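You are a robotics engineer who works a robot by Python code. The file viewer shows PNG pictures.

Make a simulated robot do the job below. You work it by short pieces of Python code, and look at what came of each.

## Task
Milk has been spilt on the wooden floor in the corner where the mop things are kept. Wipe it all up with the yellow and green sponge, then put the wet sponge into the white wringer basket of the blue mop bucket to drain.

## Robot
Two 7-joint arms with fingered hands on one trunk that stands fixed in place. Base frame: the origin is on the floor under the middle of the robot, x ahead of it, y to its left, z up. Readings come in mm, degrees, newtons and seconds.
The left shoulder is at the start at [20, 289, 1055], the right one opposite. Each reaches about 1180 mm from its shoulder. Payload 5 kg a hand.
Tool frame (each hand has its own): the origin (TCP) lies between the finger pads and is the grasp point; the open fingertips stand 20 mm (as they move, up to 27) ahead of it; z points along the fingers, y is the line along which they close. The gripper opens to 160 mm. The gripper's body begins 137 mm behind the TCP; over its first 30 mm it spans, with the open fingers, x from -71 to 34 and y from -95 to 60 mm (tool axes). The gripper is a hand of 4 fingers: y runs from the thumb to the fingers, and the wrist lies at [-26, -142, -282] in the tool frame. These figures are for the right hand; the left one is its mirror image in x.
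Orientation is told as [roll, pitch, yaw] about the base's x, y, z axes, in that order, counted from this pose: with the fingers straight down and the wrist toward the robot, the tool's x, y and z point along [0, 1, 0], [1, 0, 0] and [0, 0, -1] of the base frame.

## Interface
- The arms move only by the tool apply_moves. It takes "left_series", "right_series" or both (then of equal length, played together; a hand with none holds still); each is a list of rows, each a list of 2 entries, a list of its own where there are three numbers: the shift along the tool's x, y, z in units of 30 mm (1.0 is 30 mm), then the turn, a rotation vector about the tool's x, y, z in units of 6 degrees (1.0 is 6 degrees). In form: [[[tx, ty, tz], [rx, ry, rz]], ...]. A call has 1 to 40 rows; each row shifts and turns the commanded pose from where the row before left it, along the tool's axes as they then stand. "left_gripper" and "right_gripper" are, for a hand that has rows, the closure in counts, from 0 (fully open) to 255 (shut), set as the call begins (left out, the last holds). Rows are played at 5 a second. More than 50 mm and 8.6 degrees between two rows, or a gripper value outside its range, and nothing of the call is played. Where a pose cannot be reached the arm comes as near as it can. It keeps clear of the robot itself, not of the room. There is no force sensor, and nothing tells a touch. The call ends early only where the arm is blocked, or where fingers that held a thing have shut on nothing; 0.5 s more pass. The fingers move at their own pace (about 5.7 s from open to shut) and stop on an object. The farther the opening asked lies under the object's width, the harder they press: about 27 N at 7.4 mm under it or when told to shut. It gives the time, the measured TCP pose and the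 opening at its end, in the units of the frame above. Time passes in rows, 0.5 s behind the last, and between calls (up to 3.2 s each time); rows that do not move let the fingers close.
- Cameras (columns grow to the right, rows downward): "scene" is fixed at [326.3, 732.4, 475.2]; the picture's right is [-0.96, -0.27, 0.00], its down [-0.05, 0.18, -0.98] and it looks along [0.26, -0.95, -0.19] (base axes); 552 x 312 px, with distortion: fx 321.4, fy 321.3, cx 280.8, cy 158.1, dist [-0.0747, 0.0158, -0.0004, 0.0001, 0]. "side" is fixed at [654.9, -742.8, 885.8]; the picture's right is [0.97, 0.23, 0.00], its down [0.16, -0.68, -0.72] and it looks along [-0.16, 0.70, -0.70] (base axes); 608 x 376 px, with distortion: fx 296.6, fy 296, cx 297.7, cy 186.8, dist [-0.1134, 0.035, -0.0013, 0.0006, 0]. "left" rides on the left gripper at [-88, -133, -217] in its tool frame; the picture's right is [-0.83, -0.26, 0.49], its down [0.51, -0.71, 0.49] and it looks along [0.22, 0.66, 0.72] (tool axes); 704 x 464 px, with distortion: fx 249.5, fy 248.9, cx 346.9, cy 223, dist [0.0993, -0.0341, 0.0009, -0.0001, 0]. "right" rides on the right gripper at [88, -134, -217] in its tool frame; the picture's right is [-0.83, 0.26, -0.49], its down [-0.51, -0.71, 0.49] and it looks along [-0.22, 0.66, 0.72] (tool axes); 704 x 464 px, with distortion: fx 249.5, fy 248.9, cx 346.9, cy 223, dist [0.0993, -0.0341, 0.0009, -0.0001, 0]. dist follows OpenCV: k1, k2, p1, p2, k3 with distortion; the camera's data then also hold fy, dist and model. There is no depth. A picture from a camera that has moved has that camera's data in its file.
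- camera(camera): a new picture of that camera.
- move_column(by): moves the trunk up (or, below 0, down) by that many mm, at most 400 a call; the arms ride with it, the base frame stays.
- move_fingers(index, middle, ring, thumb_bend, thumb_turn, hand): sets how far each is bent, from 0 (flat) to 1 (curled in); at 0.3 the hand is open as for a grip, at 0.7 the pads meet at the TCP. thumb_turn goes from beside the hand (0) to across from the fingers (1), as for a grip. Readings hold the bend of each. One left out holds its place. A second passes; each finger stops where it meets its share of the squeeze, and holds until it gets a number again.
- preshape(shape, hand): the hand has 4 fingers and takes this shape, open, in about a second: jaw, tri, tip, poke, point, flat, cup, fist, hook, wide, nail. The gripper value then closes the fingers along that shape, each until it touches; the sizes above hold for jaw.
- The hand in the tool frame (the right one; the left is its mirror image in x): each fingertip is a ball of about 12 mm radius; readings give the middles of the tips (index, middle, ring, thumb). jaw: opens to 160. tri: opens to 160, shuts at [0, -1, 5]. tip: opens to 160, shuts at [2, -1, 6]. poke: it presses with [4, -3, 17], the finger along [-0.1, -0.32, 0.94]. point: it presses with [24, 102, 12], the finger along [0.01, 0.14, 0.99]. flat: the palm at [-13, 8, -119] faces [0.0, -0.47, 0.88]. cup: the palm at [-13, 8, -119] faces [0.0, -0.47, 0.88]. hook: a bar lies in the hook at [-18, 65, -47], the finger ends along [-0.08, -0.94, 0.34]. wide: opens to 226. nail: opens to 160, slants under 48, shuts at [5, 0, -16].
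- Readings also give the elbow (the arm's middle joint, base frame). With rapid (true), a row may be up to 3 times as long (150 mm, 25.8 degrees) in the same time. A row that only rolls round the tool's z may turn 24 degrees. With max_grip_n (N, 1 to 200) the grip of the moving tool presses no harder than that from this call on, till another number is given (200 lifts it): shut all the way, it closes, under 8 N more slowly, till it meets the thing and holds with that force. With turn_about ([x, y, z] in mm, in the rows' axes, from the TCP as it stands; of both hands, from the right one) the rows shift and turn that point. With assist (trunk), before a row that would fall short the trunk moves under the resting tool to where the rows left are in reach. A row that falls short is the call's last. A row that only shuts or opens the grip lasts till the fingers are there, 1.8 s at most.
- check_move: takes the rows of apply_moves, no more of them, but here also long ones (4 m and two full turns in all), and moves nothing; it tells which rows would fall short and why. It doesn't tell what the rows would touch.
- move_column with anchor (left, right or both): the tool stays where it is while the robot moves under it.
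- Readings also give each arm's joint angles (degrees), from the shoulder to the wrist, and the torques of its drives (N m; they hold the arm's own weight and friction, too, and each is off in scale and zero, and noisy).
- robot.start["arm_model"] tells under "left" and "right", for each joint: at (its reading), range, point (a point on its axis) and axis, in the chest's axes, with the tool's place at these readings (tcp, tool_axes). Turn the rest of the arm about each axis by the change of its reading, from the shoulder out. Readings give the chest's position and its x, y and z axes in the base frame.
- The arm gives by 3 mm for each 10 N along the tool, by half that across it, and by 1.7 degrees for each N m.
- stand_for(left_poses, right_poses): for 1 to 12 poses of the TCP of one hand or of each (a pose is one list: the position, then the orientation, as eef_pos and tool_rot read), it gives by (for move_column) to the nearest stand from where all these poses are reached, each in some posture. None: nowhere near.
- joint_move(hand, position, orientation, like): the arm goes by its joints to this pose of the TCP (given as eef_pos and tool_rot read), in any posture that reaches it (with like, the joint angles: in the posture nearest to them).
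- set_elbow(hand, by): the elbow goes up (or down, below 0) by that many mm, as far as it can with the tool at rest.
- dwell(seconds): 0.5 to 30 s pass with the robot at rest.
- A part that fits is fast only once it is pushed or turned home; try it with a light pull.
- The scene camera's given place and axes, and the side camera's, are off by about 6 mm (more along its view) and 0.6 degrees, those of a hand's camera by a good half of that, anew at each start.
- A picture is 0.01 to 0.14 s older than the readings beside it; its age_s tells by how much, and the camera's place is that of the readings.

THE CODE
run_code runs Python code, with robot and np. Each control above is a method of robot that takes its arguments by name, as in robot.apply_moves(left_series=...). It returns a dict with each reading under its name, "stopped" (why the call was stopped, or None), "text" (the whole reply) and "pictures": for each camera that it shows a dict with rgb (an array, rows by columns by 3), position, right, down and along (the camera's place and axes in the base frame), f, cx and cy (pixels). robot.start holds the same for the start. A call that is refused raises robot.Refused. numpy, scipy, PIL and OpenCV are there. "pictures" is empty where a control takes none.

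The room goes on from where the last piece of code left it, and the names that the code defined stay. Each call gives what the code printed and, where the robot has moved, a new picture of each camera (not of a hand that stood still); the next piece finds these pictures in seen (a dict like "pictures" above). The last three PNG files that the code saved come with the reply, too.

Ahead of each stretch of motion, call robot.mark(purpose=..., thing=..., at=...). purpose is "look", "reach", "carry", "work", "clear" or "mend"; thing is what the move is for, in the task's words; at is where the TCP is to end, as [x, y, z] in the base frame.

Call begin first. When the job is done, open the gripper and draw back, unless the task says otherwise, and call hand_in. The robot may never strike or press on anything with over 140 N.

Request:
begin()

```text
The code runs in /workdir/runs/start0.
time_s: 0.0
left_eef_pos: [757.9, 64.5, 546.9]
left_tool_rot: [0.1, -0.1, -0.1]
left_opening: 159.4
left_shape: jaw
left_bend: [0.3, 0.3, 0.3, 0.3, 0.97]
left_fingertips: [[-10.8, 90.8, 5.2], [18.1, 92.1, 6.2], [47.7, 92.6, 0.0], [-0.2, -93.8, 3.0]]
left_joint angles: [112.0, -7.1, 18.0, 89.7, 51.5, 24.7, -46.8]
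left_joint torques: [50.86, 4.16, 7.38, -6.79, -0.64, 2.19, -0.7]
left_elbow: [443.5, 223.9, 1191.6]
right_eef_pos: [609.0, -439.9, 448.5]
right_tool_rot: [-0.1, 0.0, 0.1]
right_opening: 159.7
right_shape: jaw
right_bend: [0.3, 0.3, 0.3, 0.3, 0.97]
right_fingertips: [[11.5, 90.7, 5.1], [-18.1, 92.2, 4.8], [-48.3, 93.2, -0.5], [0.4, -92.3, 2.6]]
right_joint angles: [107.5, 19.1, -8.0, 106.3, -22.9, 38.0, 3.0]
right_joint torques: [39.73, -7.89, 0.04, -5.33, -0.01, 3.82, 0.4]
right_elbow: [433.9, -441.8, 1148.3]
trunk travel left (down, up): [-57.0, 633.0]
chest position: [8.4, -2.8, 1054.8]
chest axes: [[1.0, 0.0004, -0.0084], [-0.0004, 1.0, 0.0023], [0.0084, -0.0023, 1.0]]
at 0 s; pictures: scene, right, left, side
```

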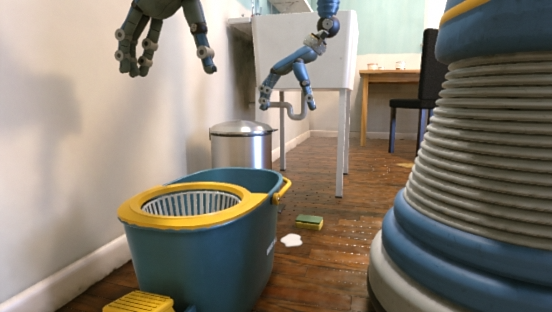

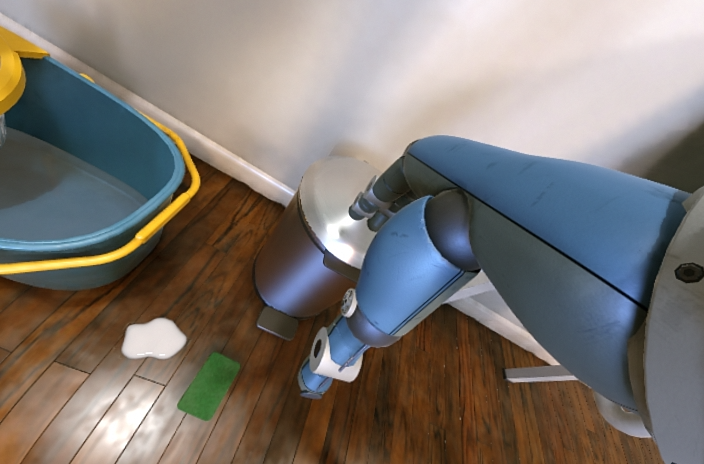

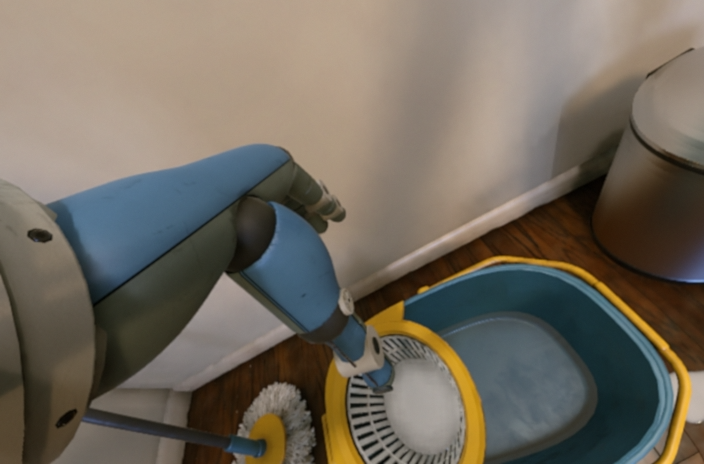

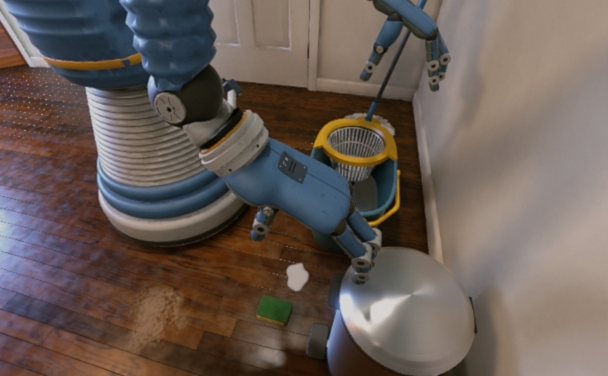

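```python
import cv2, json
from PIL import Image
S=robot.start
print(S.keys())
for k,p in S['pictures'].items():
    print(k,{a:(b if a!='rgb' else b.shape) for a,b in p.items()})
print(json.dumps(S['arm_model'],default=str))
P=S['pictures']
def crop(p,box,s,name):
    im=Image.fromarray(p['rgb']).crop(box); im=im.resize((im.width*s,im.height*s),Image.BICUBIC); im.save(name)
crop(P['right'],(90,290,290,440),5,'a.png')
crop(P['side'],(230,240,350,340),8,'b.png')
crop(P['scene'],(250,190,350,265),8,'c.png')
```

```text
dict_keys(['stopped', 'text', 'time_s', 'left_eef_pos', 'left_tool_rot', 'left_opening', 'left_shape', 'left_bend', 'left_fingertips', 'left_joint angles', 'left_joint torques', 'left_elbow', 'right_eef_pos', 'right_tool_rot', 'right_opening', 'right_shape', 'right_bend', 'right_fingertips', 'right_joint angles', 'right_joint torques', 'right_elbow', 'trunk travel left (down, up)', 'chest position', 'chest axes', 'pictures', 'arm_model'])
scene {'position': array([326.3, 732.4, 475.2]), 'right': array([-0.9637, -0.267 ,  0.    ]), 'down': array([-0.0495,  0.1788, -0.9826]), 'along': array([ 0.2624, -0.947 , -0.1855]), 'f': 321.4, 'cx': 280.8, 'cy': 158.1, 'fy': 321.3, 'dist': array([-0.0747,  0.0158, -0.0004,  0.0001,  0.    ]), 'model': 'radial', 'age_s': 0.065, 'rgb': (312, 552, 3)}
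right {'position': array([ 475.6, -354.4,  665.1]), 'right': array([ 0.2604, -0.8348,  0.4851]), 'down': array([-0.7095, -0.5062, -0.4903]), 'along': array([ 0.6549, -0.2165, -0.7241]), 'f': 249.5, 'cx': 346.9, 'cy': 223.0, 'fy': 248.9, 'dist': array([ 0.0993, -0.0341,  0.0009, -0.0001,  0.    ]), 'model': 'radial', 'age_s': 0.025, 'rgb': (464, 704, 3)}
left {'position': array([624.6, -24.3, 763.6]), 'right': array([-0.2593, -0.8348, -0.4857]), 'down': array([-0.7097,  0.5057, -0.4904]), 'along': array([ 0.655 ,  0.2177, -0.7235]), 'f': 249.5, 'cx': 346.9, 'cy': 223.0, 'fy': 248.9, 'dist': array([ 0.0993, -0.0341,  0.0009, -0.0001,  0.    ]), 'model': 'radial', 'age_s': 0.035, 'rgb': (464, 704, 3)}
side {'position': array([ 654.9, -742.8,  885.8]), 'right': array([0.9742, 0.2258, 0.    ]), 'down': array([ 0.1578, -0.6807, -0.7154]), 'along': array([-0.1615,  0.6969, -0.6987]), 'f': 296.6, 'cx': 297.7, 'cy': 186.8, 'fy': 296.0, 'dist': array([-0.1134,  0.035 , -0.0013,  0.0006,  0.    ]), 'model': 'radial', 'age_s': 0.068, 'rgb': (376, 608, 3)}
{"left": {"at": [112.02, -7.11, 17.99, 89.74, 51.5, 24.71, -46.84], "range": [[-66.0, 170.0], [-23.0, 147.0], [-147.0, 147.0], [2.0, 144.0], [-164.0, 164.0], [-115.0, 115.0], [-172.0, 172.0]], "point": [[11.2, 210.7, 0.6], [11.2, 291.5, 0.4], [134.2, 275.0, 51.3], [432.5, 225.8, 139.4], [508.2, 180.8, 35.0], [601.6, 94.0, -215.1], [635.4, 93.8, -258.5]], "axis": [[0.0, -1.0, 0.0023], [-0.3827, 0.0021, 0.9239], [-0.9168, 0.123, -0.38], [0.227, 0.9432, -0.2425], [-0.3328, 0.3091, 0.8909], [0.575, -0.6823, 0.4515], [-0.6147, 0.0038, 0.7887]], "slides": [false, false, false, false, false, false, false], "tcp": [748.6, 66.3, -494.6], "tool_axes": [[0.0005, 1.0, -0.0045], [0.9999, -0.0004, 0.0163], [0.0163, -0.0045, -0.9999]]}, "right":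 {"at": [107.52, 19.06, -7.99, 106.33, -22.93, 37.98, 3.04], "range": [[-66.0, 170.0], [-23.0, 147.0], [-147.0, 147.0], [2.0, 144.0], [-164.0, 164.0], [-115.0, 115.0], [-172.0, 172.0]], "point": [[11.2, -205.8, 1.5], [11.2, -286.6, 1.7], [131.8, -330.4, 41.0], [422.2, -437.0, 99.5], [454.6, -454.0, -32.1], [454.5, -464.3, -312.6], [488.3, -464.4, -356.0]], "axis": [[0.0, -1.0, 0.0023], [0.309, -0.0022, -0.9511], [0.8989, -0.326, 0.2928], [0.3506, 0.9359, -0.0344], [-0.0006, -0.0365, -0.9993], [0.042, -0.9985, 0.0364], [0.6145, -0.0029, -0.7889]], "slides": [false, false, false, false, false, false, false], "tcp": [601.4, -438.9, -592.3], "tool_axes": [[-0.0001, 1.0, -0.0038], [0.9999, 0.0002, 0.0159], [0.0159, -0.0038, -0.9999]]}}
at 0 s; pictures: a.png, b.png, c.png
```

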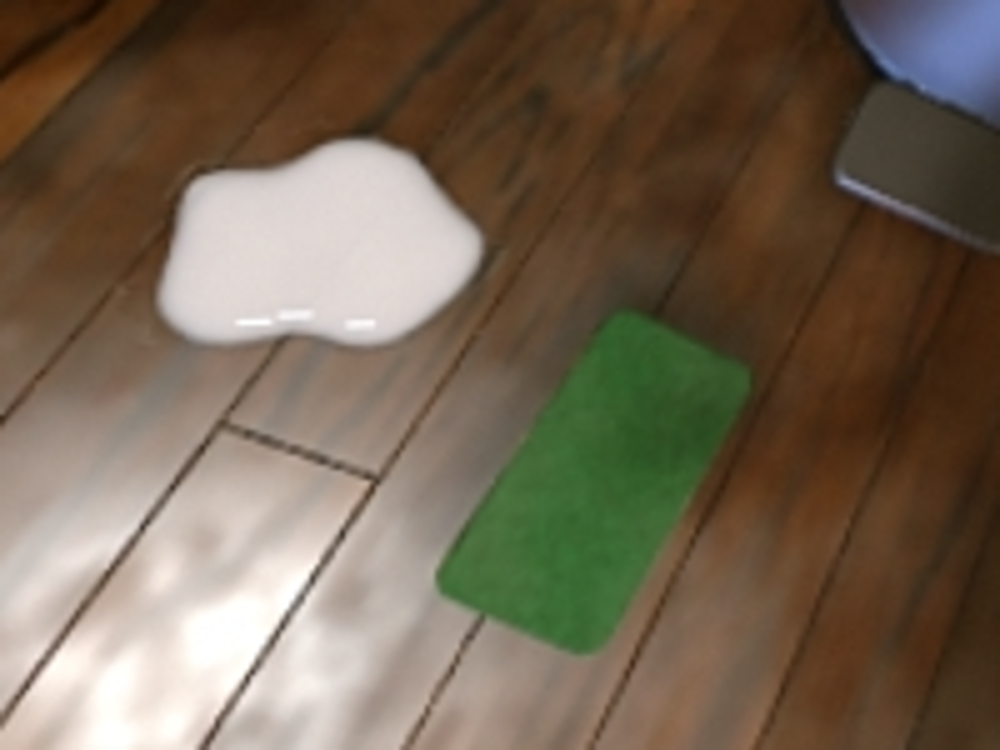

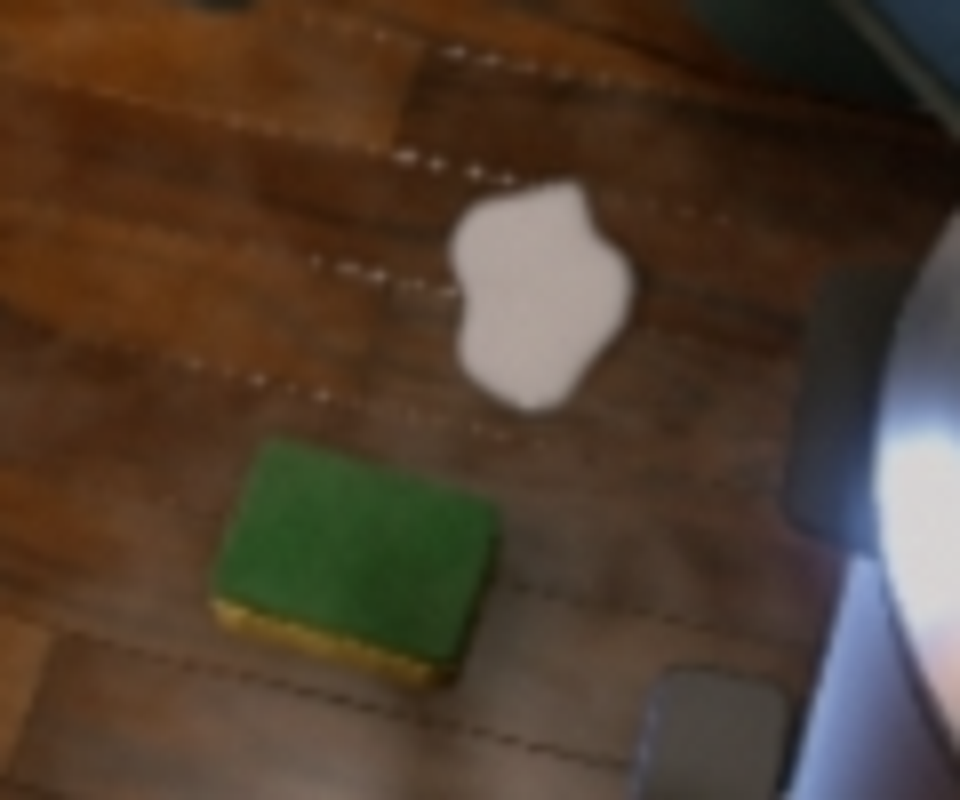

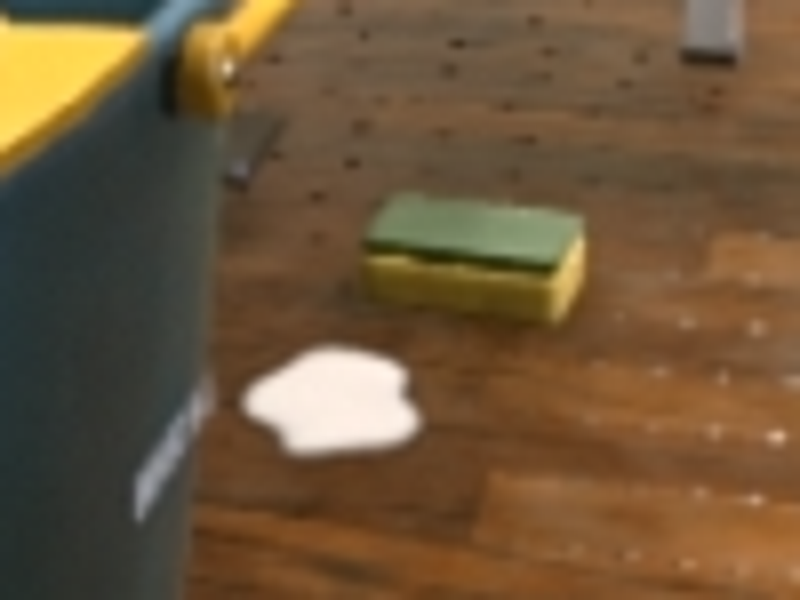

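```python
from scipy.spatial.transform import Rotation as Rot
np.set_printoptions(precision=1,suppress=True)
def KK(p): return np.array([[p['f'],0,p['cx']],[0,p['fy'],p['cy']],[0,0,1.]])
def ray(p,uv):
    n=cv2.undistortPointsIter(np.array([[uv]],float),KK(p),np.array(p['dist'],float),None,None,(3,100,1e-9))[0,0]
    d=n[0]*np.array(p['right'])+n[1]*np.array(p['down'])+np.array(p['along'])
    return np.array(p['position'],float),d/np.linalg.norm(d)
def onz(p,uv,z=0):
    o,d=ray(p,uv); return o+d*(z-o[2])/d[2]
def proj(p,X):
    X=np.atleast_2d(np.array(X,float))-p['position']
    c=np.stack([X@p['right'],X@p['down'],X@p['along']],1)
    return cv2.projectPoints(c,np.zeros(3),np.zeros(3),KK(p),np.array(p['dist'],float))[0][:,0]
def tri(obs):
    A=np.zeros((3,3));b=np.zeros(3);rs=[ray(p,uv) for p,uv in obs]
    for o,d in rs:
        M=np.eye(3)-np.outer(d,d);A+=M;b+=M@o
    X=np.linalg.solve(A,b)
    return X,[round(float(np.linalg.norm(np.cross(X-o,d))),1) for o,d in rs]
def cp(box,s,uv): return (box[0]+(uv[0]+.5)/s-.5,box[1]+(uv[1]+.5)/s-.5)
r=lambda *uv:(P['right'],cp((90,290),5,uv)); sd=lambda *uv:(P['side'],cp((230,240),8,uv)); sc=lambda *uv:(P['scene'],cp((250,190),8,uv))
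for o in [[r(619,303),sd(505,505),sc(362,245)],[r(758,368),sd(455,668),sc(392,194)],[r(594,664),sd(210,590),sc(587,215)],[r(430,585),sd(268,435),sc(555,267)]]:
    print(tri(o),[onz(*a,30) for a in o])
print('puddle')
for uv in [(195,175),(275,168),(360,138),(415,158),(485,245),(440,310),(380,345),(290,335),(215,343),(158,300),(170,240)]: print(onz(*r(*uv),1))
print('side')
for uv in [(575,182),(635,285),(540,412),(460,355),(452,245)]: print(onz(*sd(*uv),1))
print('scene')
for uv in [(242,402),(330,346),(408,372),(422,425),(290,455)]: print(onz(*sc(*uv),1))
print('sponge bottoms',onz(*sc(555,324)),onz(*sc(366,298)),onz(*sd(215,622)),onz(*sd(440,692)))
crop(P['side'],(290,80,430,260),6,'a.png')
crop(P['left'],(300,240,704,464),3,'b.png')
crop(P['scene'],(100,150,310,312),5,'c.png')
```

```text
(array([ 566.3, -372.9,   27.1]), [0.8, 12.3, 11.7]) [array([ 566.5, -373.2,   30. ]), array([ 554.5, -376.4,   30. ]), array([ 575.7, -361.7,   30. ])]
(array([ 564.2, -436.1,   28.9]), [1.1, 13.2, 13.4]) [array([ 563.6, -434.9,   30. ]), array([ 551.7, -440.3,   30. ]), array([ 576.7, -430.4,   30. ])]
(array([ 469. , -431.2,   30.6]), [1.4, 11.4, 12.4]) [array([ 467.8, -430.6,   30. ]), array([ 457.5, -433.4,   30. ]), array([ 480.8, -427. ,   30. ])]
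(array([ 473.3, -367.6,   29.1]), [0.2, 13.5, 13.5]) [array([ 473.3, -367.4,   30. ]), array([ 460., -370.,   30.]), array([ 485.5, -358.6,   30. ])]
puddle
[ 560.1 -213.8    1. ]
[ 571.2 -234.3    1. ]
[ 590.6 -252.     1. ]
[ 591.1 -273.6    1. ]
[ 572.4 -316.1    1. ]
[ 547.7 -316.1    1. ]
[ 531.4 -305.2    1. ]
[ 525.1 -276.6    1. ]
[ 515.8 -257.4    1. ]
[ 521.8 -232.6    1. ]
[ 539.2 -222.2    1. ]
side
[ 546.1 -216.9    1. ]
[ 580.8 -259.2    1. ]
[ 555.5 -323.     1. ]
[ 518.4 -306.2    1. ]
[ 502.7 -258.2    1. ]
scene
[ 600.7 -245.4    1. ]
[ 578.5 -311.5    1. ]
[ 539.1 -293.7    1. ]
[ 522.5 -243.9    1. ]
[ 568.5 -202.7    1. ]
sponge bottoms [ 485.6 -364.3    0. ] [ 575.7 -371.2    0. ] [ 456.3 -433.9    0. ] [ 544.9 -439.6    0. ]
at 0 s; pictures: a.png, b.png, c.png
```

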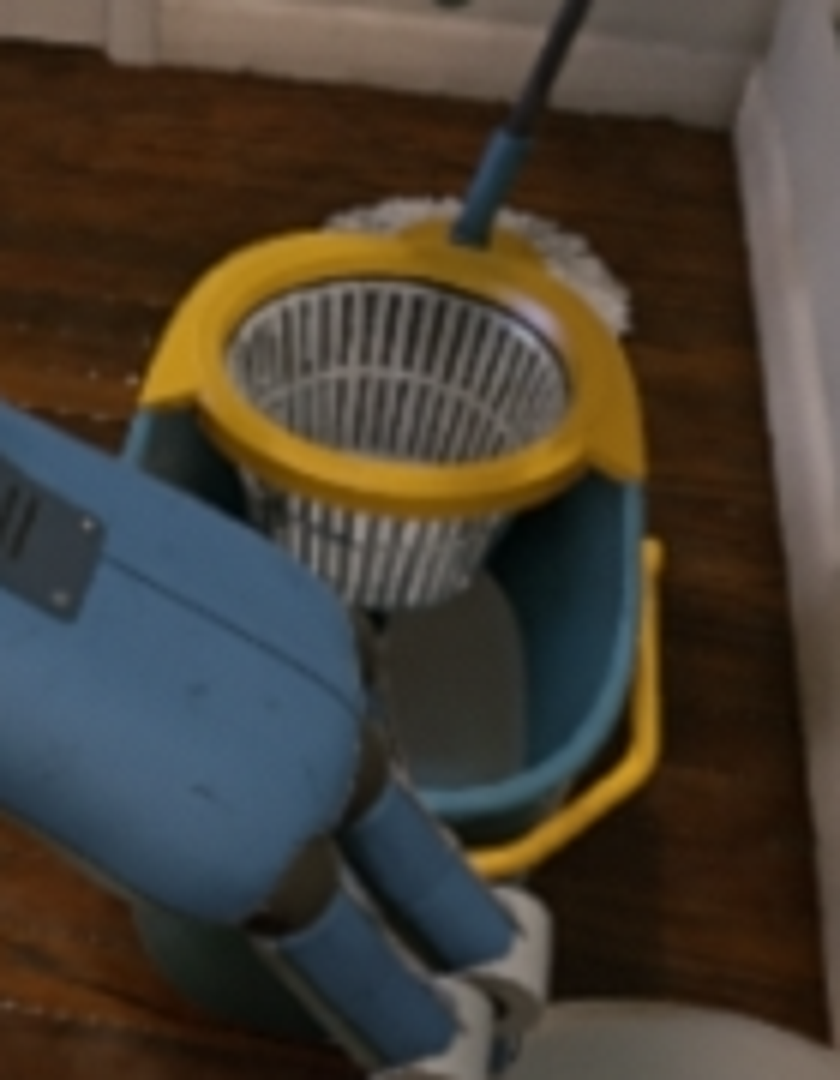

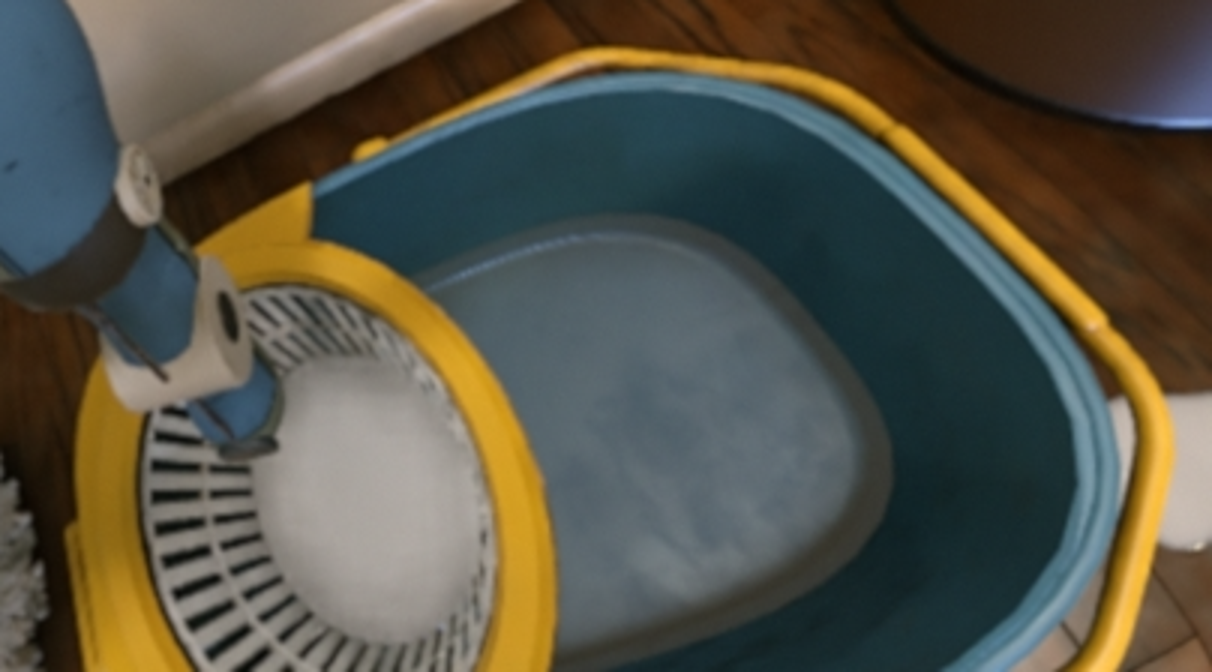

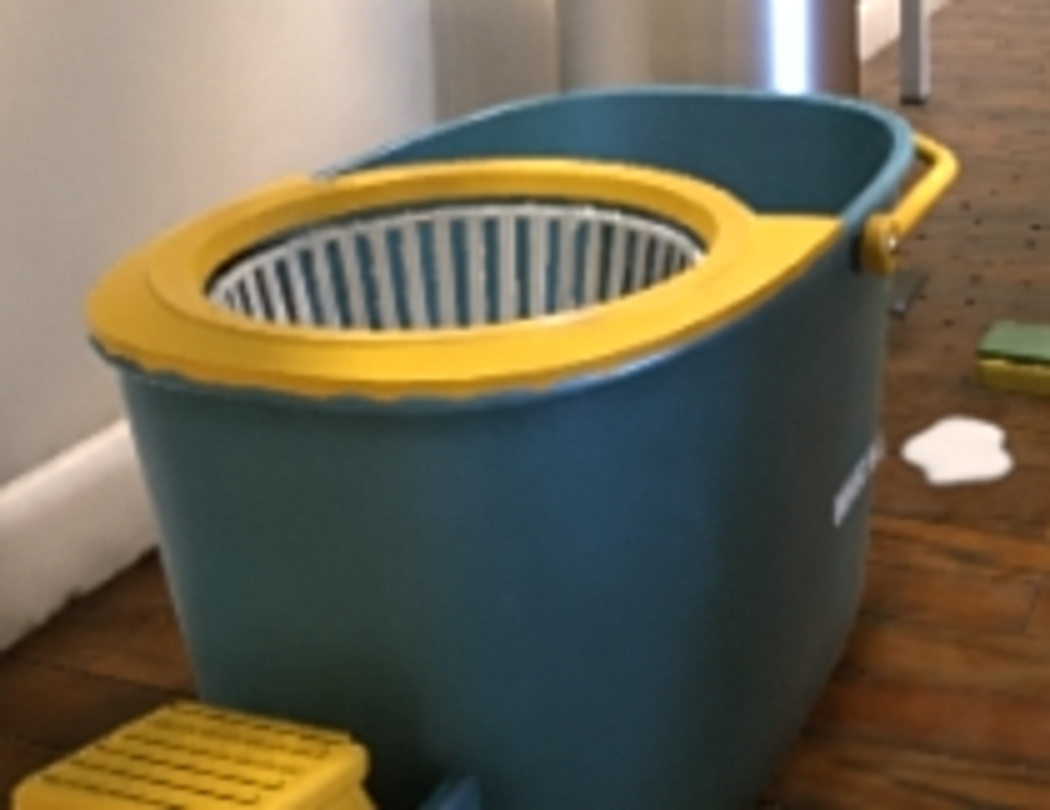

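```python
from scipy.optimize import least_squares
sd=lambda *uv:(P['side'],cp((290,80),6,uv)); lf=lambda *uv:(P['left'],cp((300,240),3,uv)); sc=lambda *uv:(P['scene'],cp((100,150),5,uv))
print('yellow corner',tri([sd(643,478),lf(310,183),sc(308,176)]), tri([sd(140,405),sc(843,216)]))
def circ(pts):
    pts=np.array(pts)[:,:2]
    f=lambda q:np.linalg.norm(pts-q[:2],axis=1)-q[2]
    s=least_squares(f,[*pts.mean(0),80]);return s.x,np.abs(s.fun).max().round(1)
for z in (240,250,260,270,280,290):
    print(z,circ([onz(*sd(*uv),z) for uv in [(223,360),(270,300),(370,276),(480,295),(560,350),(572,400),(520,450),(430,463),(330,445),(255,408)]]),
     circ([onz(*lf(*uv),z) for uv in [(137,480),(147,420),(290,283),(370,310),(440,380),(485,470),(497,560),(485,650),(175,640),(145,550)]]),
     circ([onz(*sc(*uv),z) for uv in [(205,290),(260,245),(360,210),(500,197),(620,208),(700,240),(680,278),(560,315),(400,331),(270,322)]]))
for z in (120,140,160,180):
    print(z,circ([onz(*lf(*uv),z) for uv in [(252,480),(285,380),(340,357),(400,375),(455,440),(480,530),(455,610),(390,640),(320,615),(270,545)]]))
print('bucket handle / rim from right cam')
for z in (240,260):
  print(z,[onz(P['right'],uv,z) for uv in [(0,270),(100,260),(140,240),(195,188),(180,145),(0,247),(100,238),(150,205),(183,170)]])
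print('handle', tri([(P['right'],(139,238)),lf(1097,325)]),tri([(P['right'],(187,196)),lf(893,128)]))
print('bucket bottom',[onz(P['right'],uv,0) for uv in [(10,281),(60,290),(110,282),(150,250)]])
print('bin bottom',circ([onz(P['right'],uv,0) for uv in [(254,262),(254,285),(265,304),(300,319),(320,314)]]),circ([onz(P['left'],uv,0) for uv in [(593,215),(597,245),(625,268),(660,280),(700,283)]]))
for z in (280,300,320,340):
    print(z,circ([onz(P['side'],uv,z) for uv in [(340,300),(400,247),(450,275),(474,325),(455,367),(410,376),(360,346)]]))
print('pedal',[onz(P['right'],uv,20) for uv in [(257,325),(265,306),(298,320),(292,340)]])
print('bin top scene',tri([(P['scene'],(241,122)),(P['side'],(411,296))]))
print('robot base',[onz(P['side'],uv,0) for uv in [(110,225),(160,246),(210,238),(245,212)]])
```

```text
yellow corner (array([812. ,  75.6, 266.1]), [7.5, 6.5, 4.2]) (array([526.7,  81.6, 267.7]), [8.5, 8.5])
240 (array([662.6, 194.6, 103.8]), np.float64(6.8)) (array([676.6, 157. , 105.1]), np.float64(1.3)) (array([714.6, 103.5, 103.7]), np.float64(8.4))
250 (array([662.5, 180.1, 102.2]), np.float64(6.7)) (array([675.6, 153.5, 103.1]), np.float64(1.2)) (array([698.1, 130.2,  99.3]), np.float64(8.1))
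260 (array([662.4, 165.6, 100.5]), np.float64(6.6)) (array([674.6, 150.1, 101.1]), np.float64(1.2)) (array([681.6, 156.9,  94.9]), np.float64(7.7))
270 (array([662.2, 151.1,  98.9]), np.float64(6.5)) (array([673.6, 146.6,  99.1]), np.float64(1.2)) (array([665.1, 183.7,  90.5]), np.float64(7.4))
280 (array([662.1, 136.5,  97.3]), np.float64(6.4)) (array([672.6, 143.2,  97.1]), np.float64(1.2)) (array([648.6, 210.4,  86.1]), np.float64(7.0))
290 (array([662. , 122. ,  95.7]), np.float64(6.3)) (array([671.6, 139.7,  95.1]), np.float64(1.1)) (array([632.1, 237.2,  81.7]), np.float64(6.6))
120 (array([676.8, 156.2,  76.1]), np.float64(1.3))
140 (array([675.2, 150.6,  73.7]), np.float64(1.2))
160 (array([673.6, 145. ,  71.3]), np.float64(1.2))
180 (array([671.9, 139.4,  69. ]), np.float64(1.1))
bucket handle / rim from right cam
240 [array([ 532.5, -124.4,  240. ]), array([ 582.7, -186.7,  240. ]), array([ 626.1, -201.2,  240. ]), array([ 745.2, -198.8,  240. ]), array([ 811.4, -128.2,  240. ]), array([ 552.9, -104.2,  240. ]), array([ 607., -166.,  240.]), array([ 680. , -173.8,  240. ]), array([ 766.1, -164.2,  240. ])]
260 [array([ 529.8, -135.2,  260. ]), array([ 577.6, -194.6,  260. ]), array([ 619. , -208.4,  260. ]), array([ 732.5, -206.1,  260. ]), array([ 795.6, -138.8,  260. ]), array([ 549.2, -116. ,  260. ]), array([ 600.9, -174.8,  260. ]), array([ 670.4, -182.3,  260. ]), array([ 752.5, -173.1,  260. ])]
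handle (array([ 626.8, -203.6,  251.3]), [3.0, 3.0]) (array([ 721.7, -204.3,  249.7]), [3.5, 3.5])
bucket bottom [array([555.7, -19.5,   0. ]), array([571.8, -85.5,   0. ]), array([ 613.9, -135. ,    0. ]), array([ 700.3, -144. ,    0. ])]
bin bottom (array([ 818.2, -470.7,  129.8]), np.float64(0.8)) (array([ 813.3, -468.1,  118. ]), np.float64(0.5))
280 (array([ 820.1, -434. ,  141.7]), np.float64(5.0))
300 (array([ 814.7, -444.2,  137. ]), np.float64(4.8))
320 (array([ 809.2, -454.4,  132.3]), np.float64(4.7))
340 (array([ 803.8, -464.6,  127.6]), np.float64(4.5))
pedal [array([ 641.5, -428.6,   20. ]), array([ 686. , -424.6,   20. ]), array([ 689.5, -514.5,   20. ]), array([ 643.1, -519.4,   20. ])]
bin top scene (array([ 812.4, -461.3,  375.8]), [9.4, 9.4])
robot base [array([-220.4, -236.9,    0. ]), array([  32.1, -273.5,    0. ]), array([ 197.1, -195.1,    0. ]), array([279.6, -45.4,   0. ])]
at 0 s; pictures: none, as the robot has not moved
```

```python
R0=np.array([[0,1,0],[1,0,0],[0,0,-1.]]).T
def RM(rpy): return Rot.from_euler('xyz',rpy,degrees=True).as_matrix()@R0
def rpy(R): return Rot.from_matrix(R@R0.T).as_euler('xyz',degrees=True)
def rows_from(p0,R_0,poses):
    rows=[];p=np.array(p0,float);R=R_0
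    for q,Q in poses:
        t=R.T@(np.array(q)-p)/30; w=Rot.from_matrix(R.T@Q).as_rotvec(degrees=True)/6
        rows.append([t.tolist(),w.tolist()]);p=np.array(q,float);R=Q
    return rows
def line(p0,Ra,p1,Rb,n,ease=False):
    w=Rot.from_matrix(Ra.T@Rb).as_rotvec();out=[]
    for i in range(1,n+1):
        s=i/n
        if ease: s=(1-np.cos(np.pi*s))/2
        out.append((np.array(p0)+(np.array(p1)-np.array(p0))*s,Ra@Rot.from_rotvec(w*s).as_matrix()))
    return out
for poses in ([[505,-402,30,0,0,87]],[[560,-230,28,0,0,70]],[[665,155,185,0,0,40]],[[665,155,185,0,0,70]],[[505,-402,30,0,0,87],[560,-230,28,0,0,70],[665,155,185,0,0,40]]):
    print(poses,robot.stand_for(right_poses=poses)['text'])
p0=np.array(S['right_eef_pos']);Ra=RM(S['right_tool_rot'])
ps=line(p0,Ra,[505,-402,150],RM([0,0,87]),14)+line([505,-402,150],RM([0,0,87]),[505,-402,30],RM([0,0,87]),4)
print(robot.check_move(right_series=rows_from(p0,Ra,ps))['text'])
crop(P['right'],(240,140,420,360),5,'a.png')
crop(P['side'],(190,90,490,376),4,'b.png')
crop(P['scene'],(100,0,360,180),5,'c.png')
```

```text
[[505, -402, 30, 0, 0, 87]] by: None
[[560, -230, 28, 0, 0, 70]] by: None
[[665, 155, 185, 0, 0, 40]] by: None
[[665, 155, 185, 0, 0, 70]] by: None
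[[505, -402, 30, 0, 0, 87], [560, -230, 28, 0, 0, 70], [665, 155, 185, 0, 0, 40]] by: None
right hand would fall short: row 16, 17, 18 (row 16: the arm is stretched; short by 24.0 mm and 0.0 degrees; no clear posture reaches the last pose from here; with assist the robot looks for a place from which the rows are in reach)
right fingertips at the last pose, as now bent (base frame): [[498.0, -310.0, 28.0], [528.0, -311.0, 27.0], [557.0, -311.0, 33.0], [499.0, -494.0, 29.0]]
at 0 s; pictures: scene, side, a.png, b.png, c.png
```

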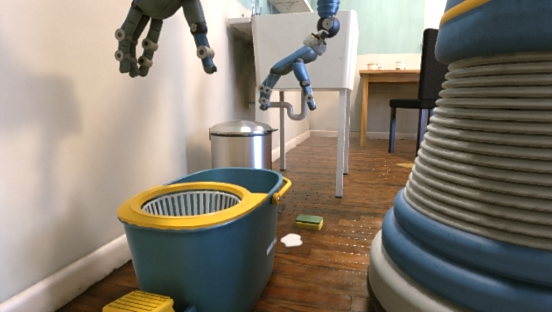

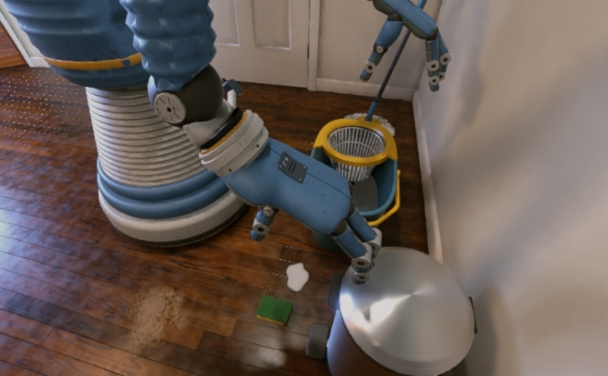

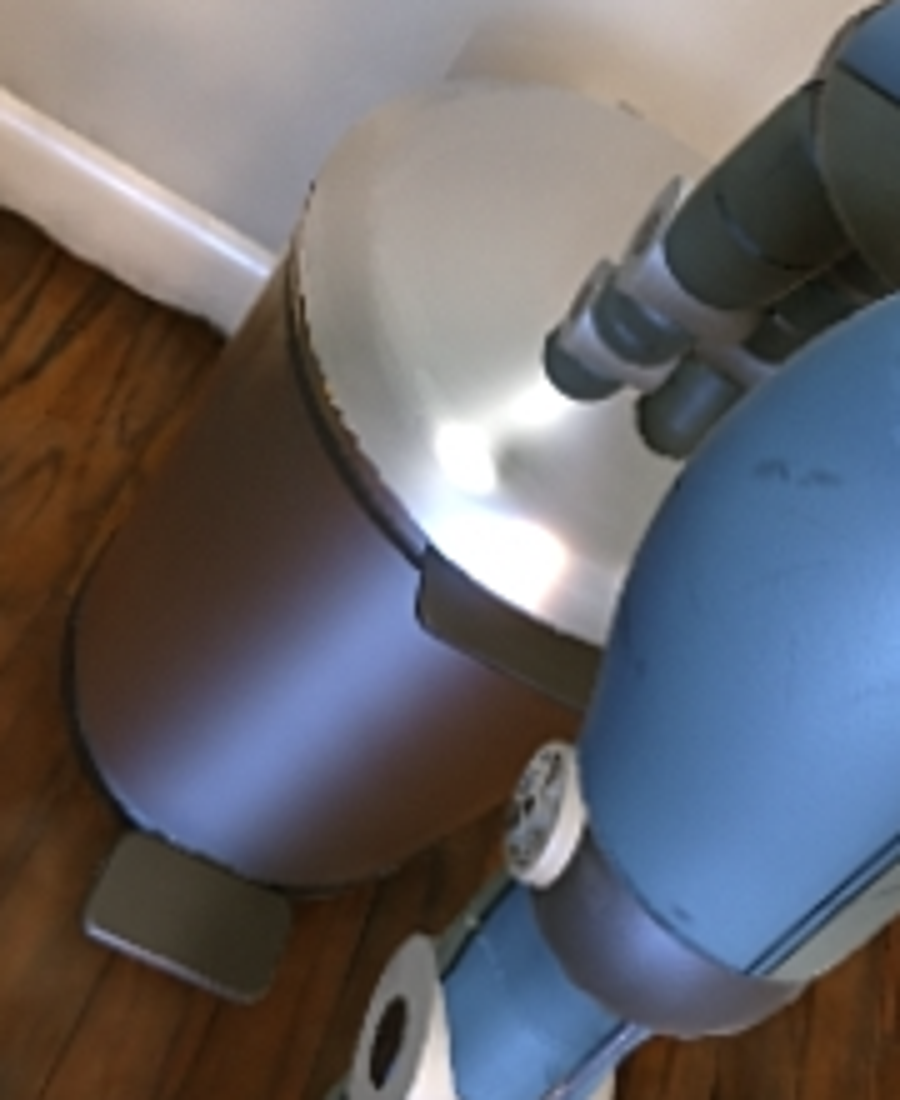

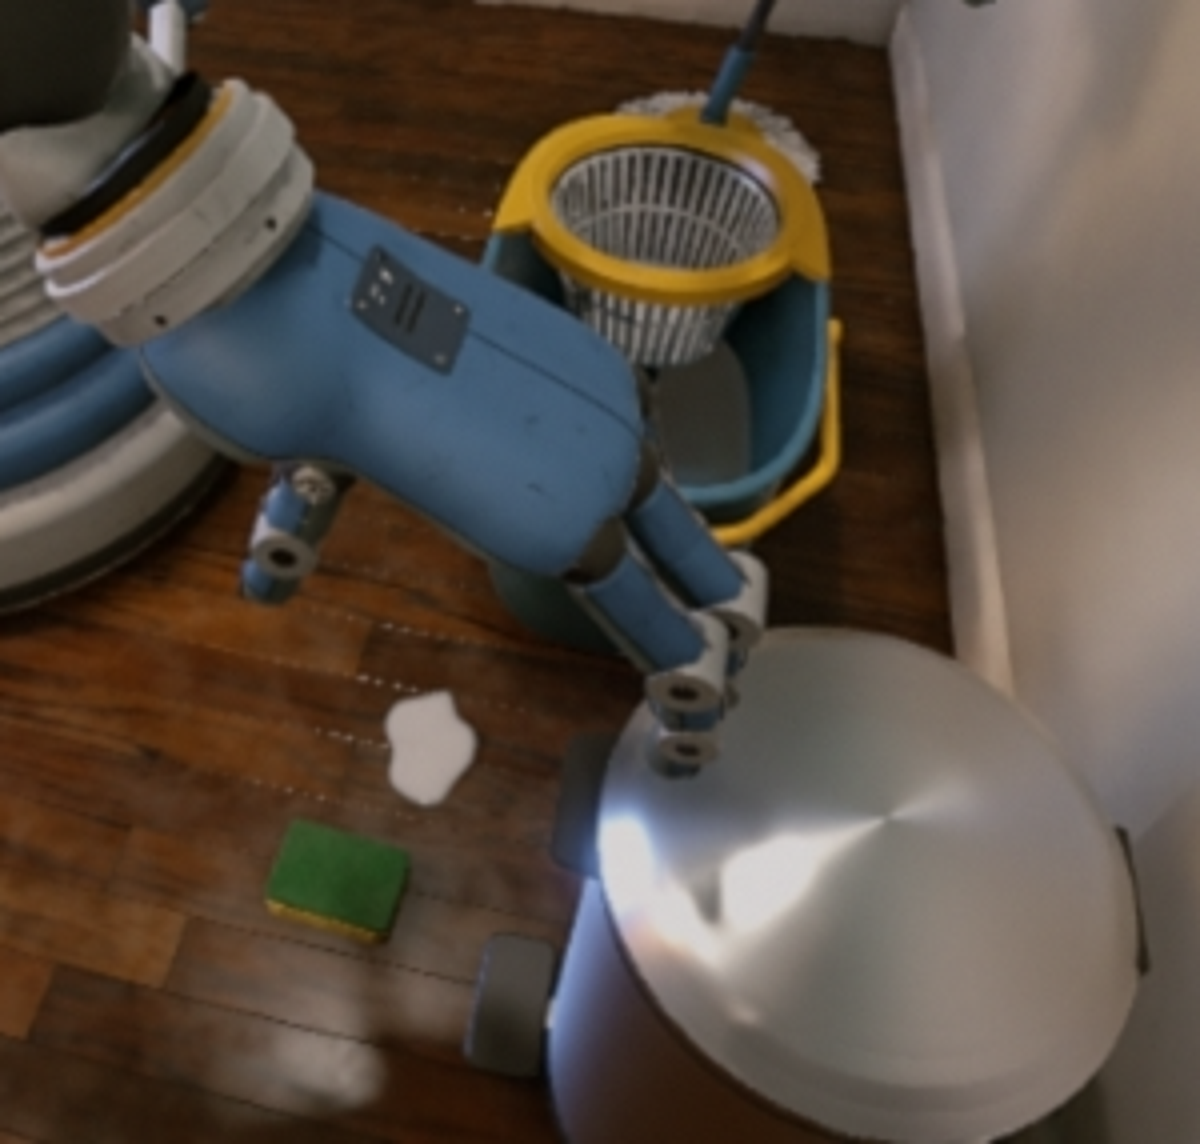

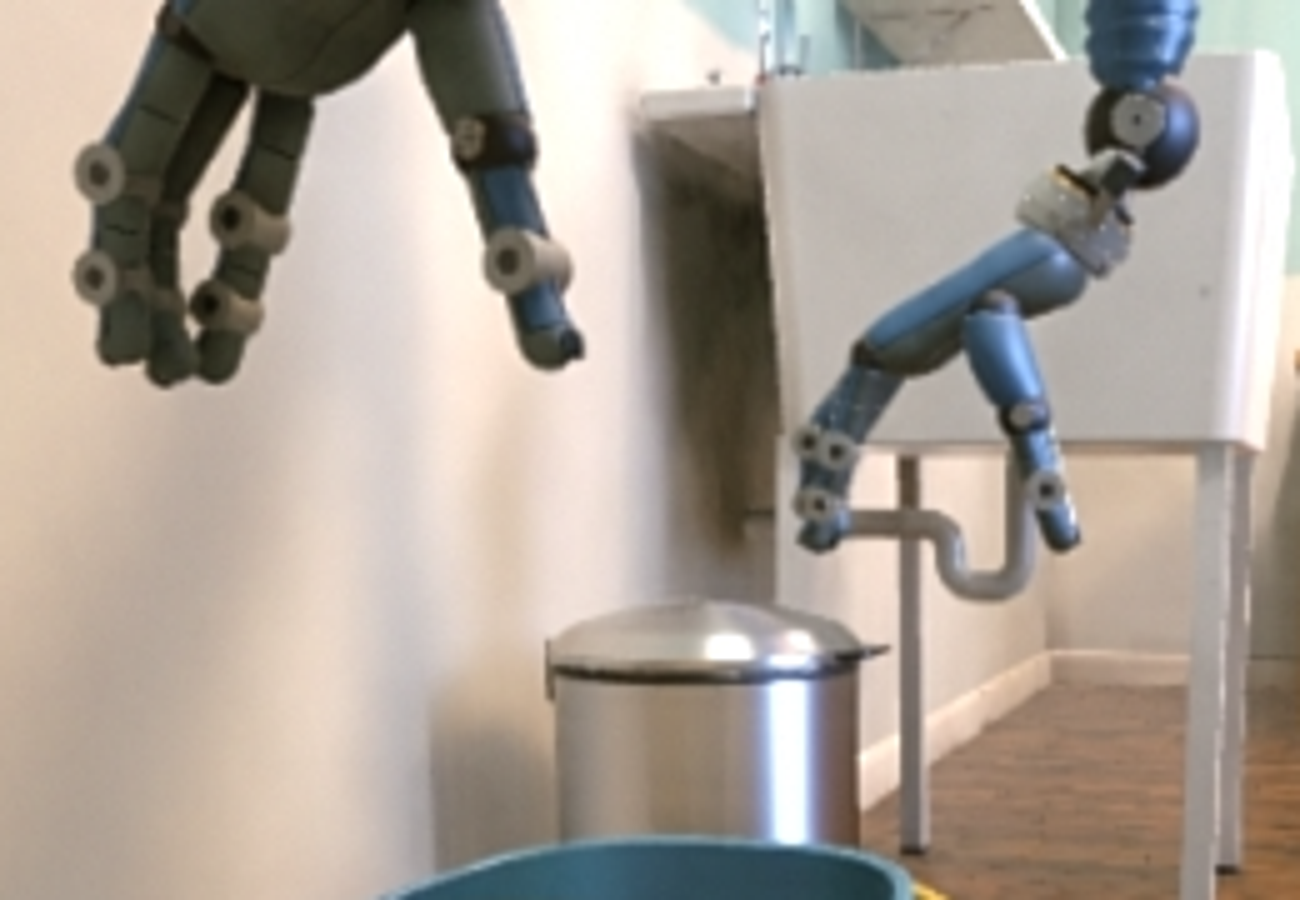

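```python
for name,pos in (('sponge',[525,-402,30]),('puddle',[553,-255,28]),('basket',[670,155,185]),('basket hi',[670,155,230]),('above',[670,155,340])):
    print(name,[(y,robot.stand_for(right_poses=[pos+[0,0,y]])['by']) for y in (-93,-75,-60,-30,0,15,30,45,60,87)])
print(robot.stand_for(right_poses=[[525,-402,30,0,0,-93]]))
print(tri([(P['right'],cp((240,140),5,(415,622))),(P['side'],cp((190,90),4,(570,737)))]))
```

```text
sponge [(-93, None), (-75, None), (-60, None), (-30, None), (0, None), (15, None), (30, None), (45, None), (60, None), (87, None)]
puddle [(-93, None), (-75, None), (-60, None), (-30, None), (0, None), (15, None), (30, None), (45, None), (60, None), (87, None)]
basket [(-93, None), (-75, None), (-60, None), (-30, None), (0, None), (15, None), (30, None), (45, None), (60, None), (87, None)]
basket hi [(-93, None), (-75, None), (-60, None), (-30, None), (0, None), (15, None), (30, None), (45, None), (60, None), (87, None)]
above [(-93, None), (-75, None), (-60, None), (-30, None), (0, 0.0), (15, 0.0), (30, 0.0), (45, 0.0), (60, None), (87, None)]
{'stopped': None, 'text': 'by: None', 'by': None, 'pictures': {}}
(array([ 658.3, -436.2,  354.8]), [4.5, 4.5])
at 0 s; pictures: scene, side
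```

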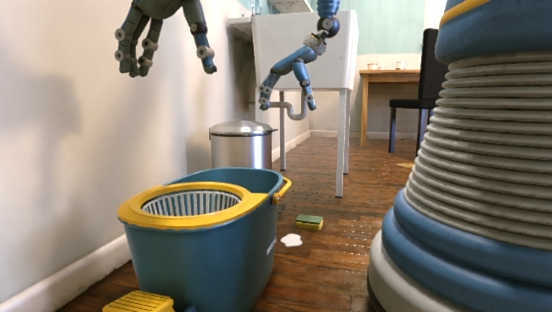

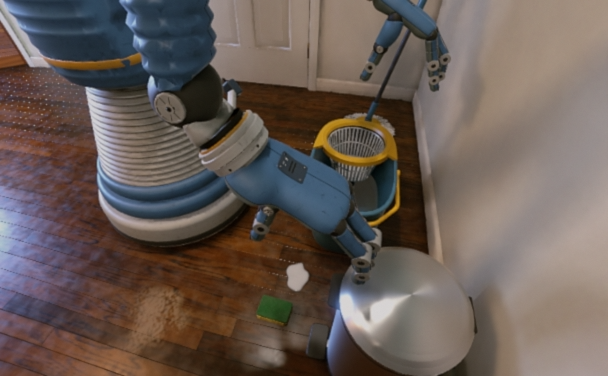

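```python
def chk(hand,p0,Ra,wps,show=True):
    ps=[];p=np.array(p0,float);R=Ra
    for q,o,n in wps:
        ps+=line(p,R,q,RM(o),n);p=np.array(q,float);R=RM(o)
    t=robot.check_move(**{hand+'_series':rows_from(p0,Ra,ps)})['text']
    if show: print(wps[-1],t.split('\n')[0])
for y in (0,-30,-60,-93,45):
    chk('right',p0,Ra,[([525,-402,150],[0,0,y],14),([525,-402,30],[0,0,y],12)])
chk('right',p0,Ra,[([553,-255,150],[0,0,0],14),([553,-255,30],[0,0,0],12)])
chk('right',p0,Ra,[([670,155,305],[0,0,30],20),([670,155,185],[0,0,30],12)])
AM=S['arm_model']
def fk(hand,q,chest,axes):
    m=AM[hand];R=np.eye(3);t=np.zeros(3);pts=[]
    for i in range(7):
        a=np.array(m['axis'][i]);a/=np.linalg.norm(a);c=np.array(m['point'][i])
        pts.append(R@c+t)
        Q=Rot.from_rotvec(a*np.radians(q[i]-m['at'][i])).as_matrix()
        t=R@(c-Q@c)+t;R=R@Q
    A=np.array(axes).T
    return A@(R@m['tcp']+t)+chest,A@R@np.array(m['tool_axes']).T,[A@x+chest for x in pts]
ch=np.array(S['chest position']);ax=S['chest axes']
print(fk('right',S['right_joint angles'],ch,ax))
for e in (2,10,20,30,40,50):
    q=list(S['right_joint angles']);q[3]=e;pts=fk('right',q,ch,ax)[2];print(e,np.linalg.norm(pts[5]-pts[1]))
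```

```text
([525, -402, 30], [0, 0, 0], 12) every row is in reach
([525, -402, 30], [0, 0, -30], 12) every row is in reach
([525, -402, 30], [0, 0, -60], 12) every row is in reach
([525, -402, 30], [0, 0, -93], 12) right hand would fall short: row 24, 25, 26 (row 24: the arm is stretched; short by 6.0 mm and 0.0 degrees; the last pose is in reach with the trunk moved by -50.0 mm; with assist the robot looks for a place from which the rows are in reach)
([525, -402, 30], [0, 0, 45], 12) right hand would fall short: row 24, 25, 26 (row 24: the arm is stretched; short by 4.0 mm and 0.0 degrees; the last pose is in reach with the trunk moved by -50.0 mm; with assist the robot looks for a place from which the rows are in reach)
([553, -255, 30], [0, 0, 0], 12) every row is in reach
([670, 155, 185], [0, 0, 30], 12) right hand would fall short: row 32 (row 32: the arm is stretched; short by 10.0 mm and 0.0 degrees; the last pose is in reach with the trunk moved by -50.0 mm; with assist the robot looks for a place from which the rows are in reach)
(array([ 605.1, -440.7,  456.3]), array([[ 0.,  1.,  0.],
       [ 1., -0., -0.],
       [-0.,  0., -1.]]), [array([  19.7, -208.6, 1055.7]), array([  19.7, -289.4, 1055.7]), array([ 140.7, -333.3, 1093.9]), array([ 431.5, -440.2, 1149.6]), array([ 462.8, -456.9, 1017.7]), array([ 460.4, -466.6,  737.1]), array([ 493.9, -466.6,  693.5])])
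2 861.0256259914153
10 862.726622276223
20 858.9525049514016
30 848.6517070926212
40 831.9030135739218
50 808.8345663163088
at 0 s; pictures: scene, side
```

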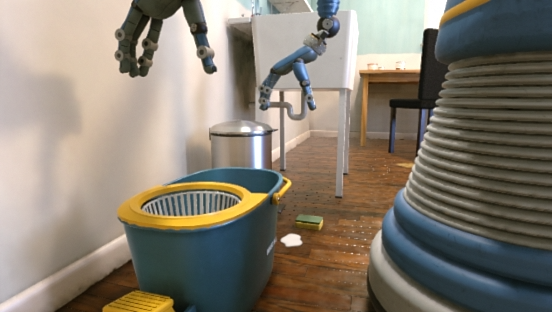

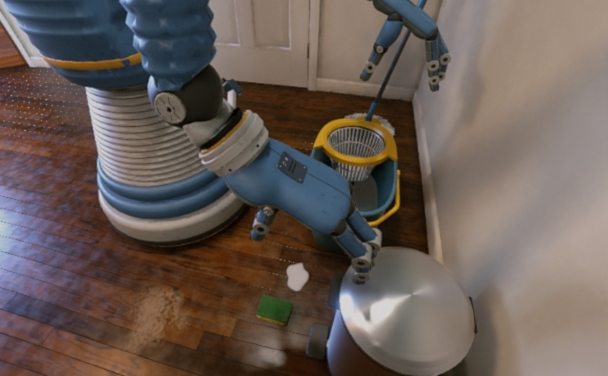

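```python
from scipy.interpolate import PchipInterpolator
def path(wps,ns):
    t=np.concatenate([[0],np.cumsum(ns)]);f=PchipInterpolator(t,np.array(wps,float))
    return [(f(i)[:3],RM(f(i)[3:])) for i in range(1,int(t[-1])+1)]
def seg(a,b,n=8): return [np.array(a,float)+(np.array(b)-np.array(a))*s for s in np.linspace(0,1,n)]
def handsph(op):
    h=op/2+12;L=[]
    for x in (11,-19,-48):
        L+=[(p,15) for p in seg([x,h,5],[x,h*.5+50,-55],4)+seg([x,h*.5+50,-55],[x,55,-115],4)]
        L+=[(p,28) for p in seg([x,50,-120],[x,-60,-195],5)]
    L+=[(p,15) for p in seg([0,-h,5],[0,-h*.4-35,-75],4)]+[(p,28) for p in seg([0,-h*.4-35,-85],[5,-45,-160],3)]
    L+=[(np.array([-26,-95,-225.]),62),(np.array([-26,-142,-282.]),55),(np.array([88,-134,-217.]),30)]
    return np.array([a for a,b in L]),np.array([b for a,b in L])
hp=[[518,45,245],[520,-115,250],[578,-190,250],[625,-204,250],[735,-204,250],[805,-135,250],[822,45,245]]
rim=[[527,200,266],[527,-60,266],[549,-120,266],[600,-175,266],[670,-186,266],[752,-175,266],[812,-80,266],[812,200,266]]
OB=np.array(sum([seg(a,b,12) for L in (hp,rim) for a,b in zip(L,L[1:])],[]))
def clear(ps,op):
    c,r=handsph(op);out=[]
    for p,R in ps:
        W=c@R.T+p
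        db=(np.linalg.norm(W[:,None]-OB[None],axis=2).min(1)-r-9).min()
        dr=np.maximum(np.linalg.norm(W[:,:2]-[817,-469],axis=1)-133,0);dz=np.maximum(W[:,2]-370,0)
        dl=np.linalg.norm(W-np.clip(W,[656,-515,345],[700,-432,360]),axis=1)
        out.append((round(db),round((np.minimum(np.hypot(dr,dz),dl)-r).min())))
    return out
def lim(rows): 
    a=np.array(rows);return (np.linalg.norm(a[:,0],axis=1).max()*30).round(1),(np.linalg.norm(a[:,1],axis=1).max()*6).round(1)
ps=path([[*p0,*S['right_tool_rot']],[545,-420,405,0,0,-32],[525,-406,290,0,0,-75],[528,-404,190,0,0,-93]],[5,6,6])
rows=rows_from(p0,Ra,ps);print(lim(rows),clear(ps,160));print(robot.check_move(right_series=rows)['text'])
print(clear([(np.array([531,-402,z]),RM([0,0,-93])) for z in (130,90,60,30)],90))
print(clear([(np.array([x,y,30]),RM([0,0,10])) for x in (520,553,590) for y in (-280,-250,-220)],60))
# mop handle
def plane(p,a,b):
    o,d=ray(p,a);_,e=ray(p,b);n=np.cross(d,e);return n,n@o
n1,c1=plane(P['side'],(369,117),(424,0));n2,c2=plane(P['left'],(262,449),(85,415))
for z in (50,400,700,1000): print(z,np.linalg.solve([n1,n2,[0,0,1]],[c1,c2,z]))
```

```text
(np.float64(22.0), np.float64(8.1)) [(273, 53), (273, 49), (264, 46), (251, 39), (236, 33), (219, 31), (198, 36), (177, 48), (157, 61), (141, 72), (129, 81), (121, 87), (115, 87), (113, 89), (113, 91), (116, 91), (115, 91)]
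every row is in reach
right fingertips at the last pose, as now bent (base frame): [[534.0, -495.0, 187.0], [504.0, -495.0, 186.0], [475.0, -494.0, 192.0], [533.0, -311.0, 189.0]]
[(80, 104), (50, 111), (35, 111), (30, 111)]
[(80, 120), (63, 138), (52, 158), (69, 93), (49, 113), (36, 134), (61, 66), (36, 86), (18, 109)]
50 [688.5 558.3  50. ]
400 [777.9 589.  400. ]
700 [854.5 615.3 700. ]
1000 [ 931.1  641.6 1000. ]
at 0 s; pictures: scene, side
```

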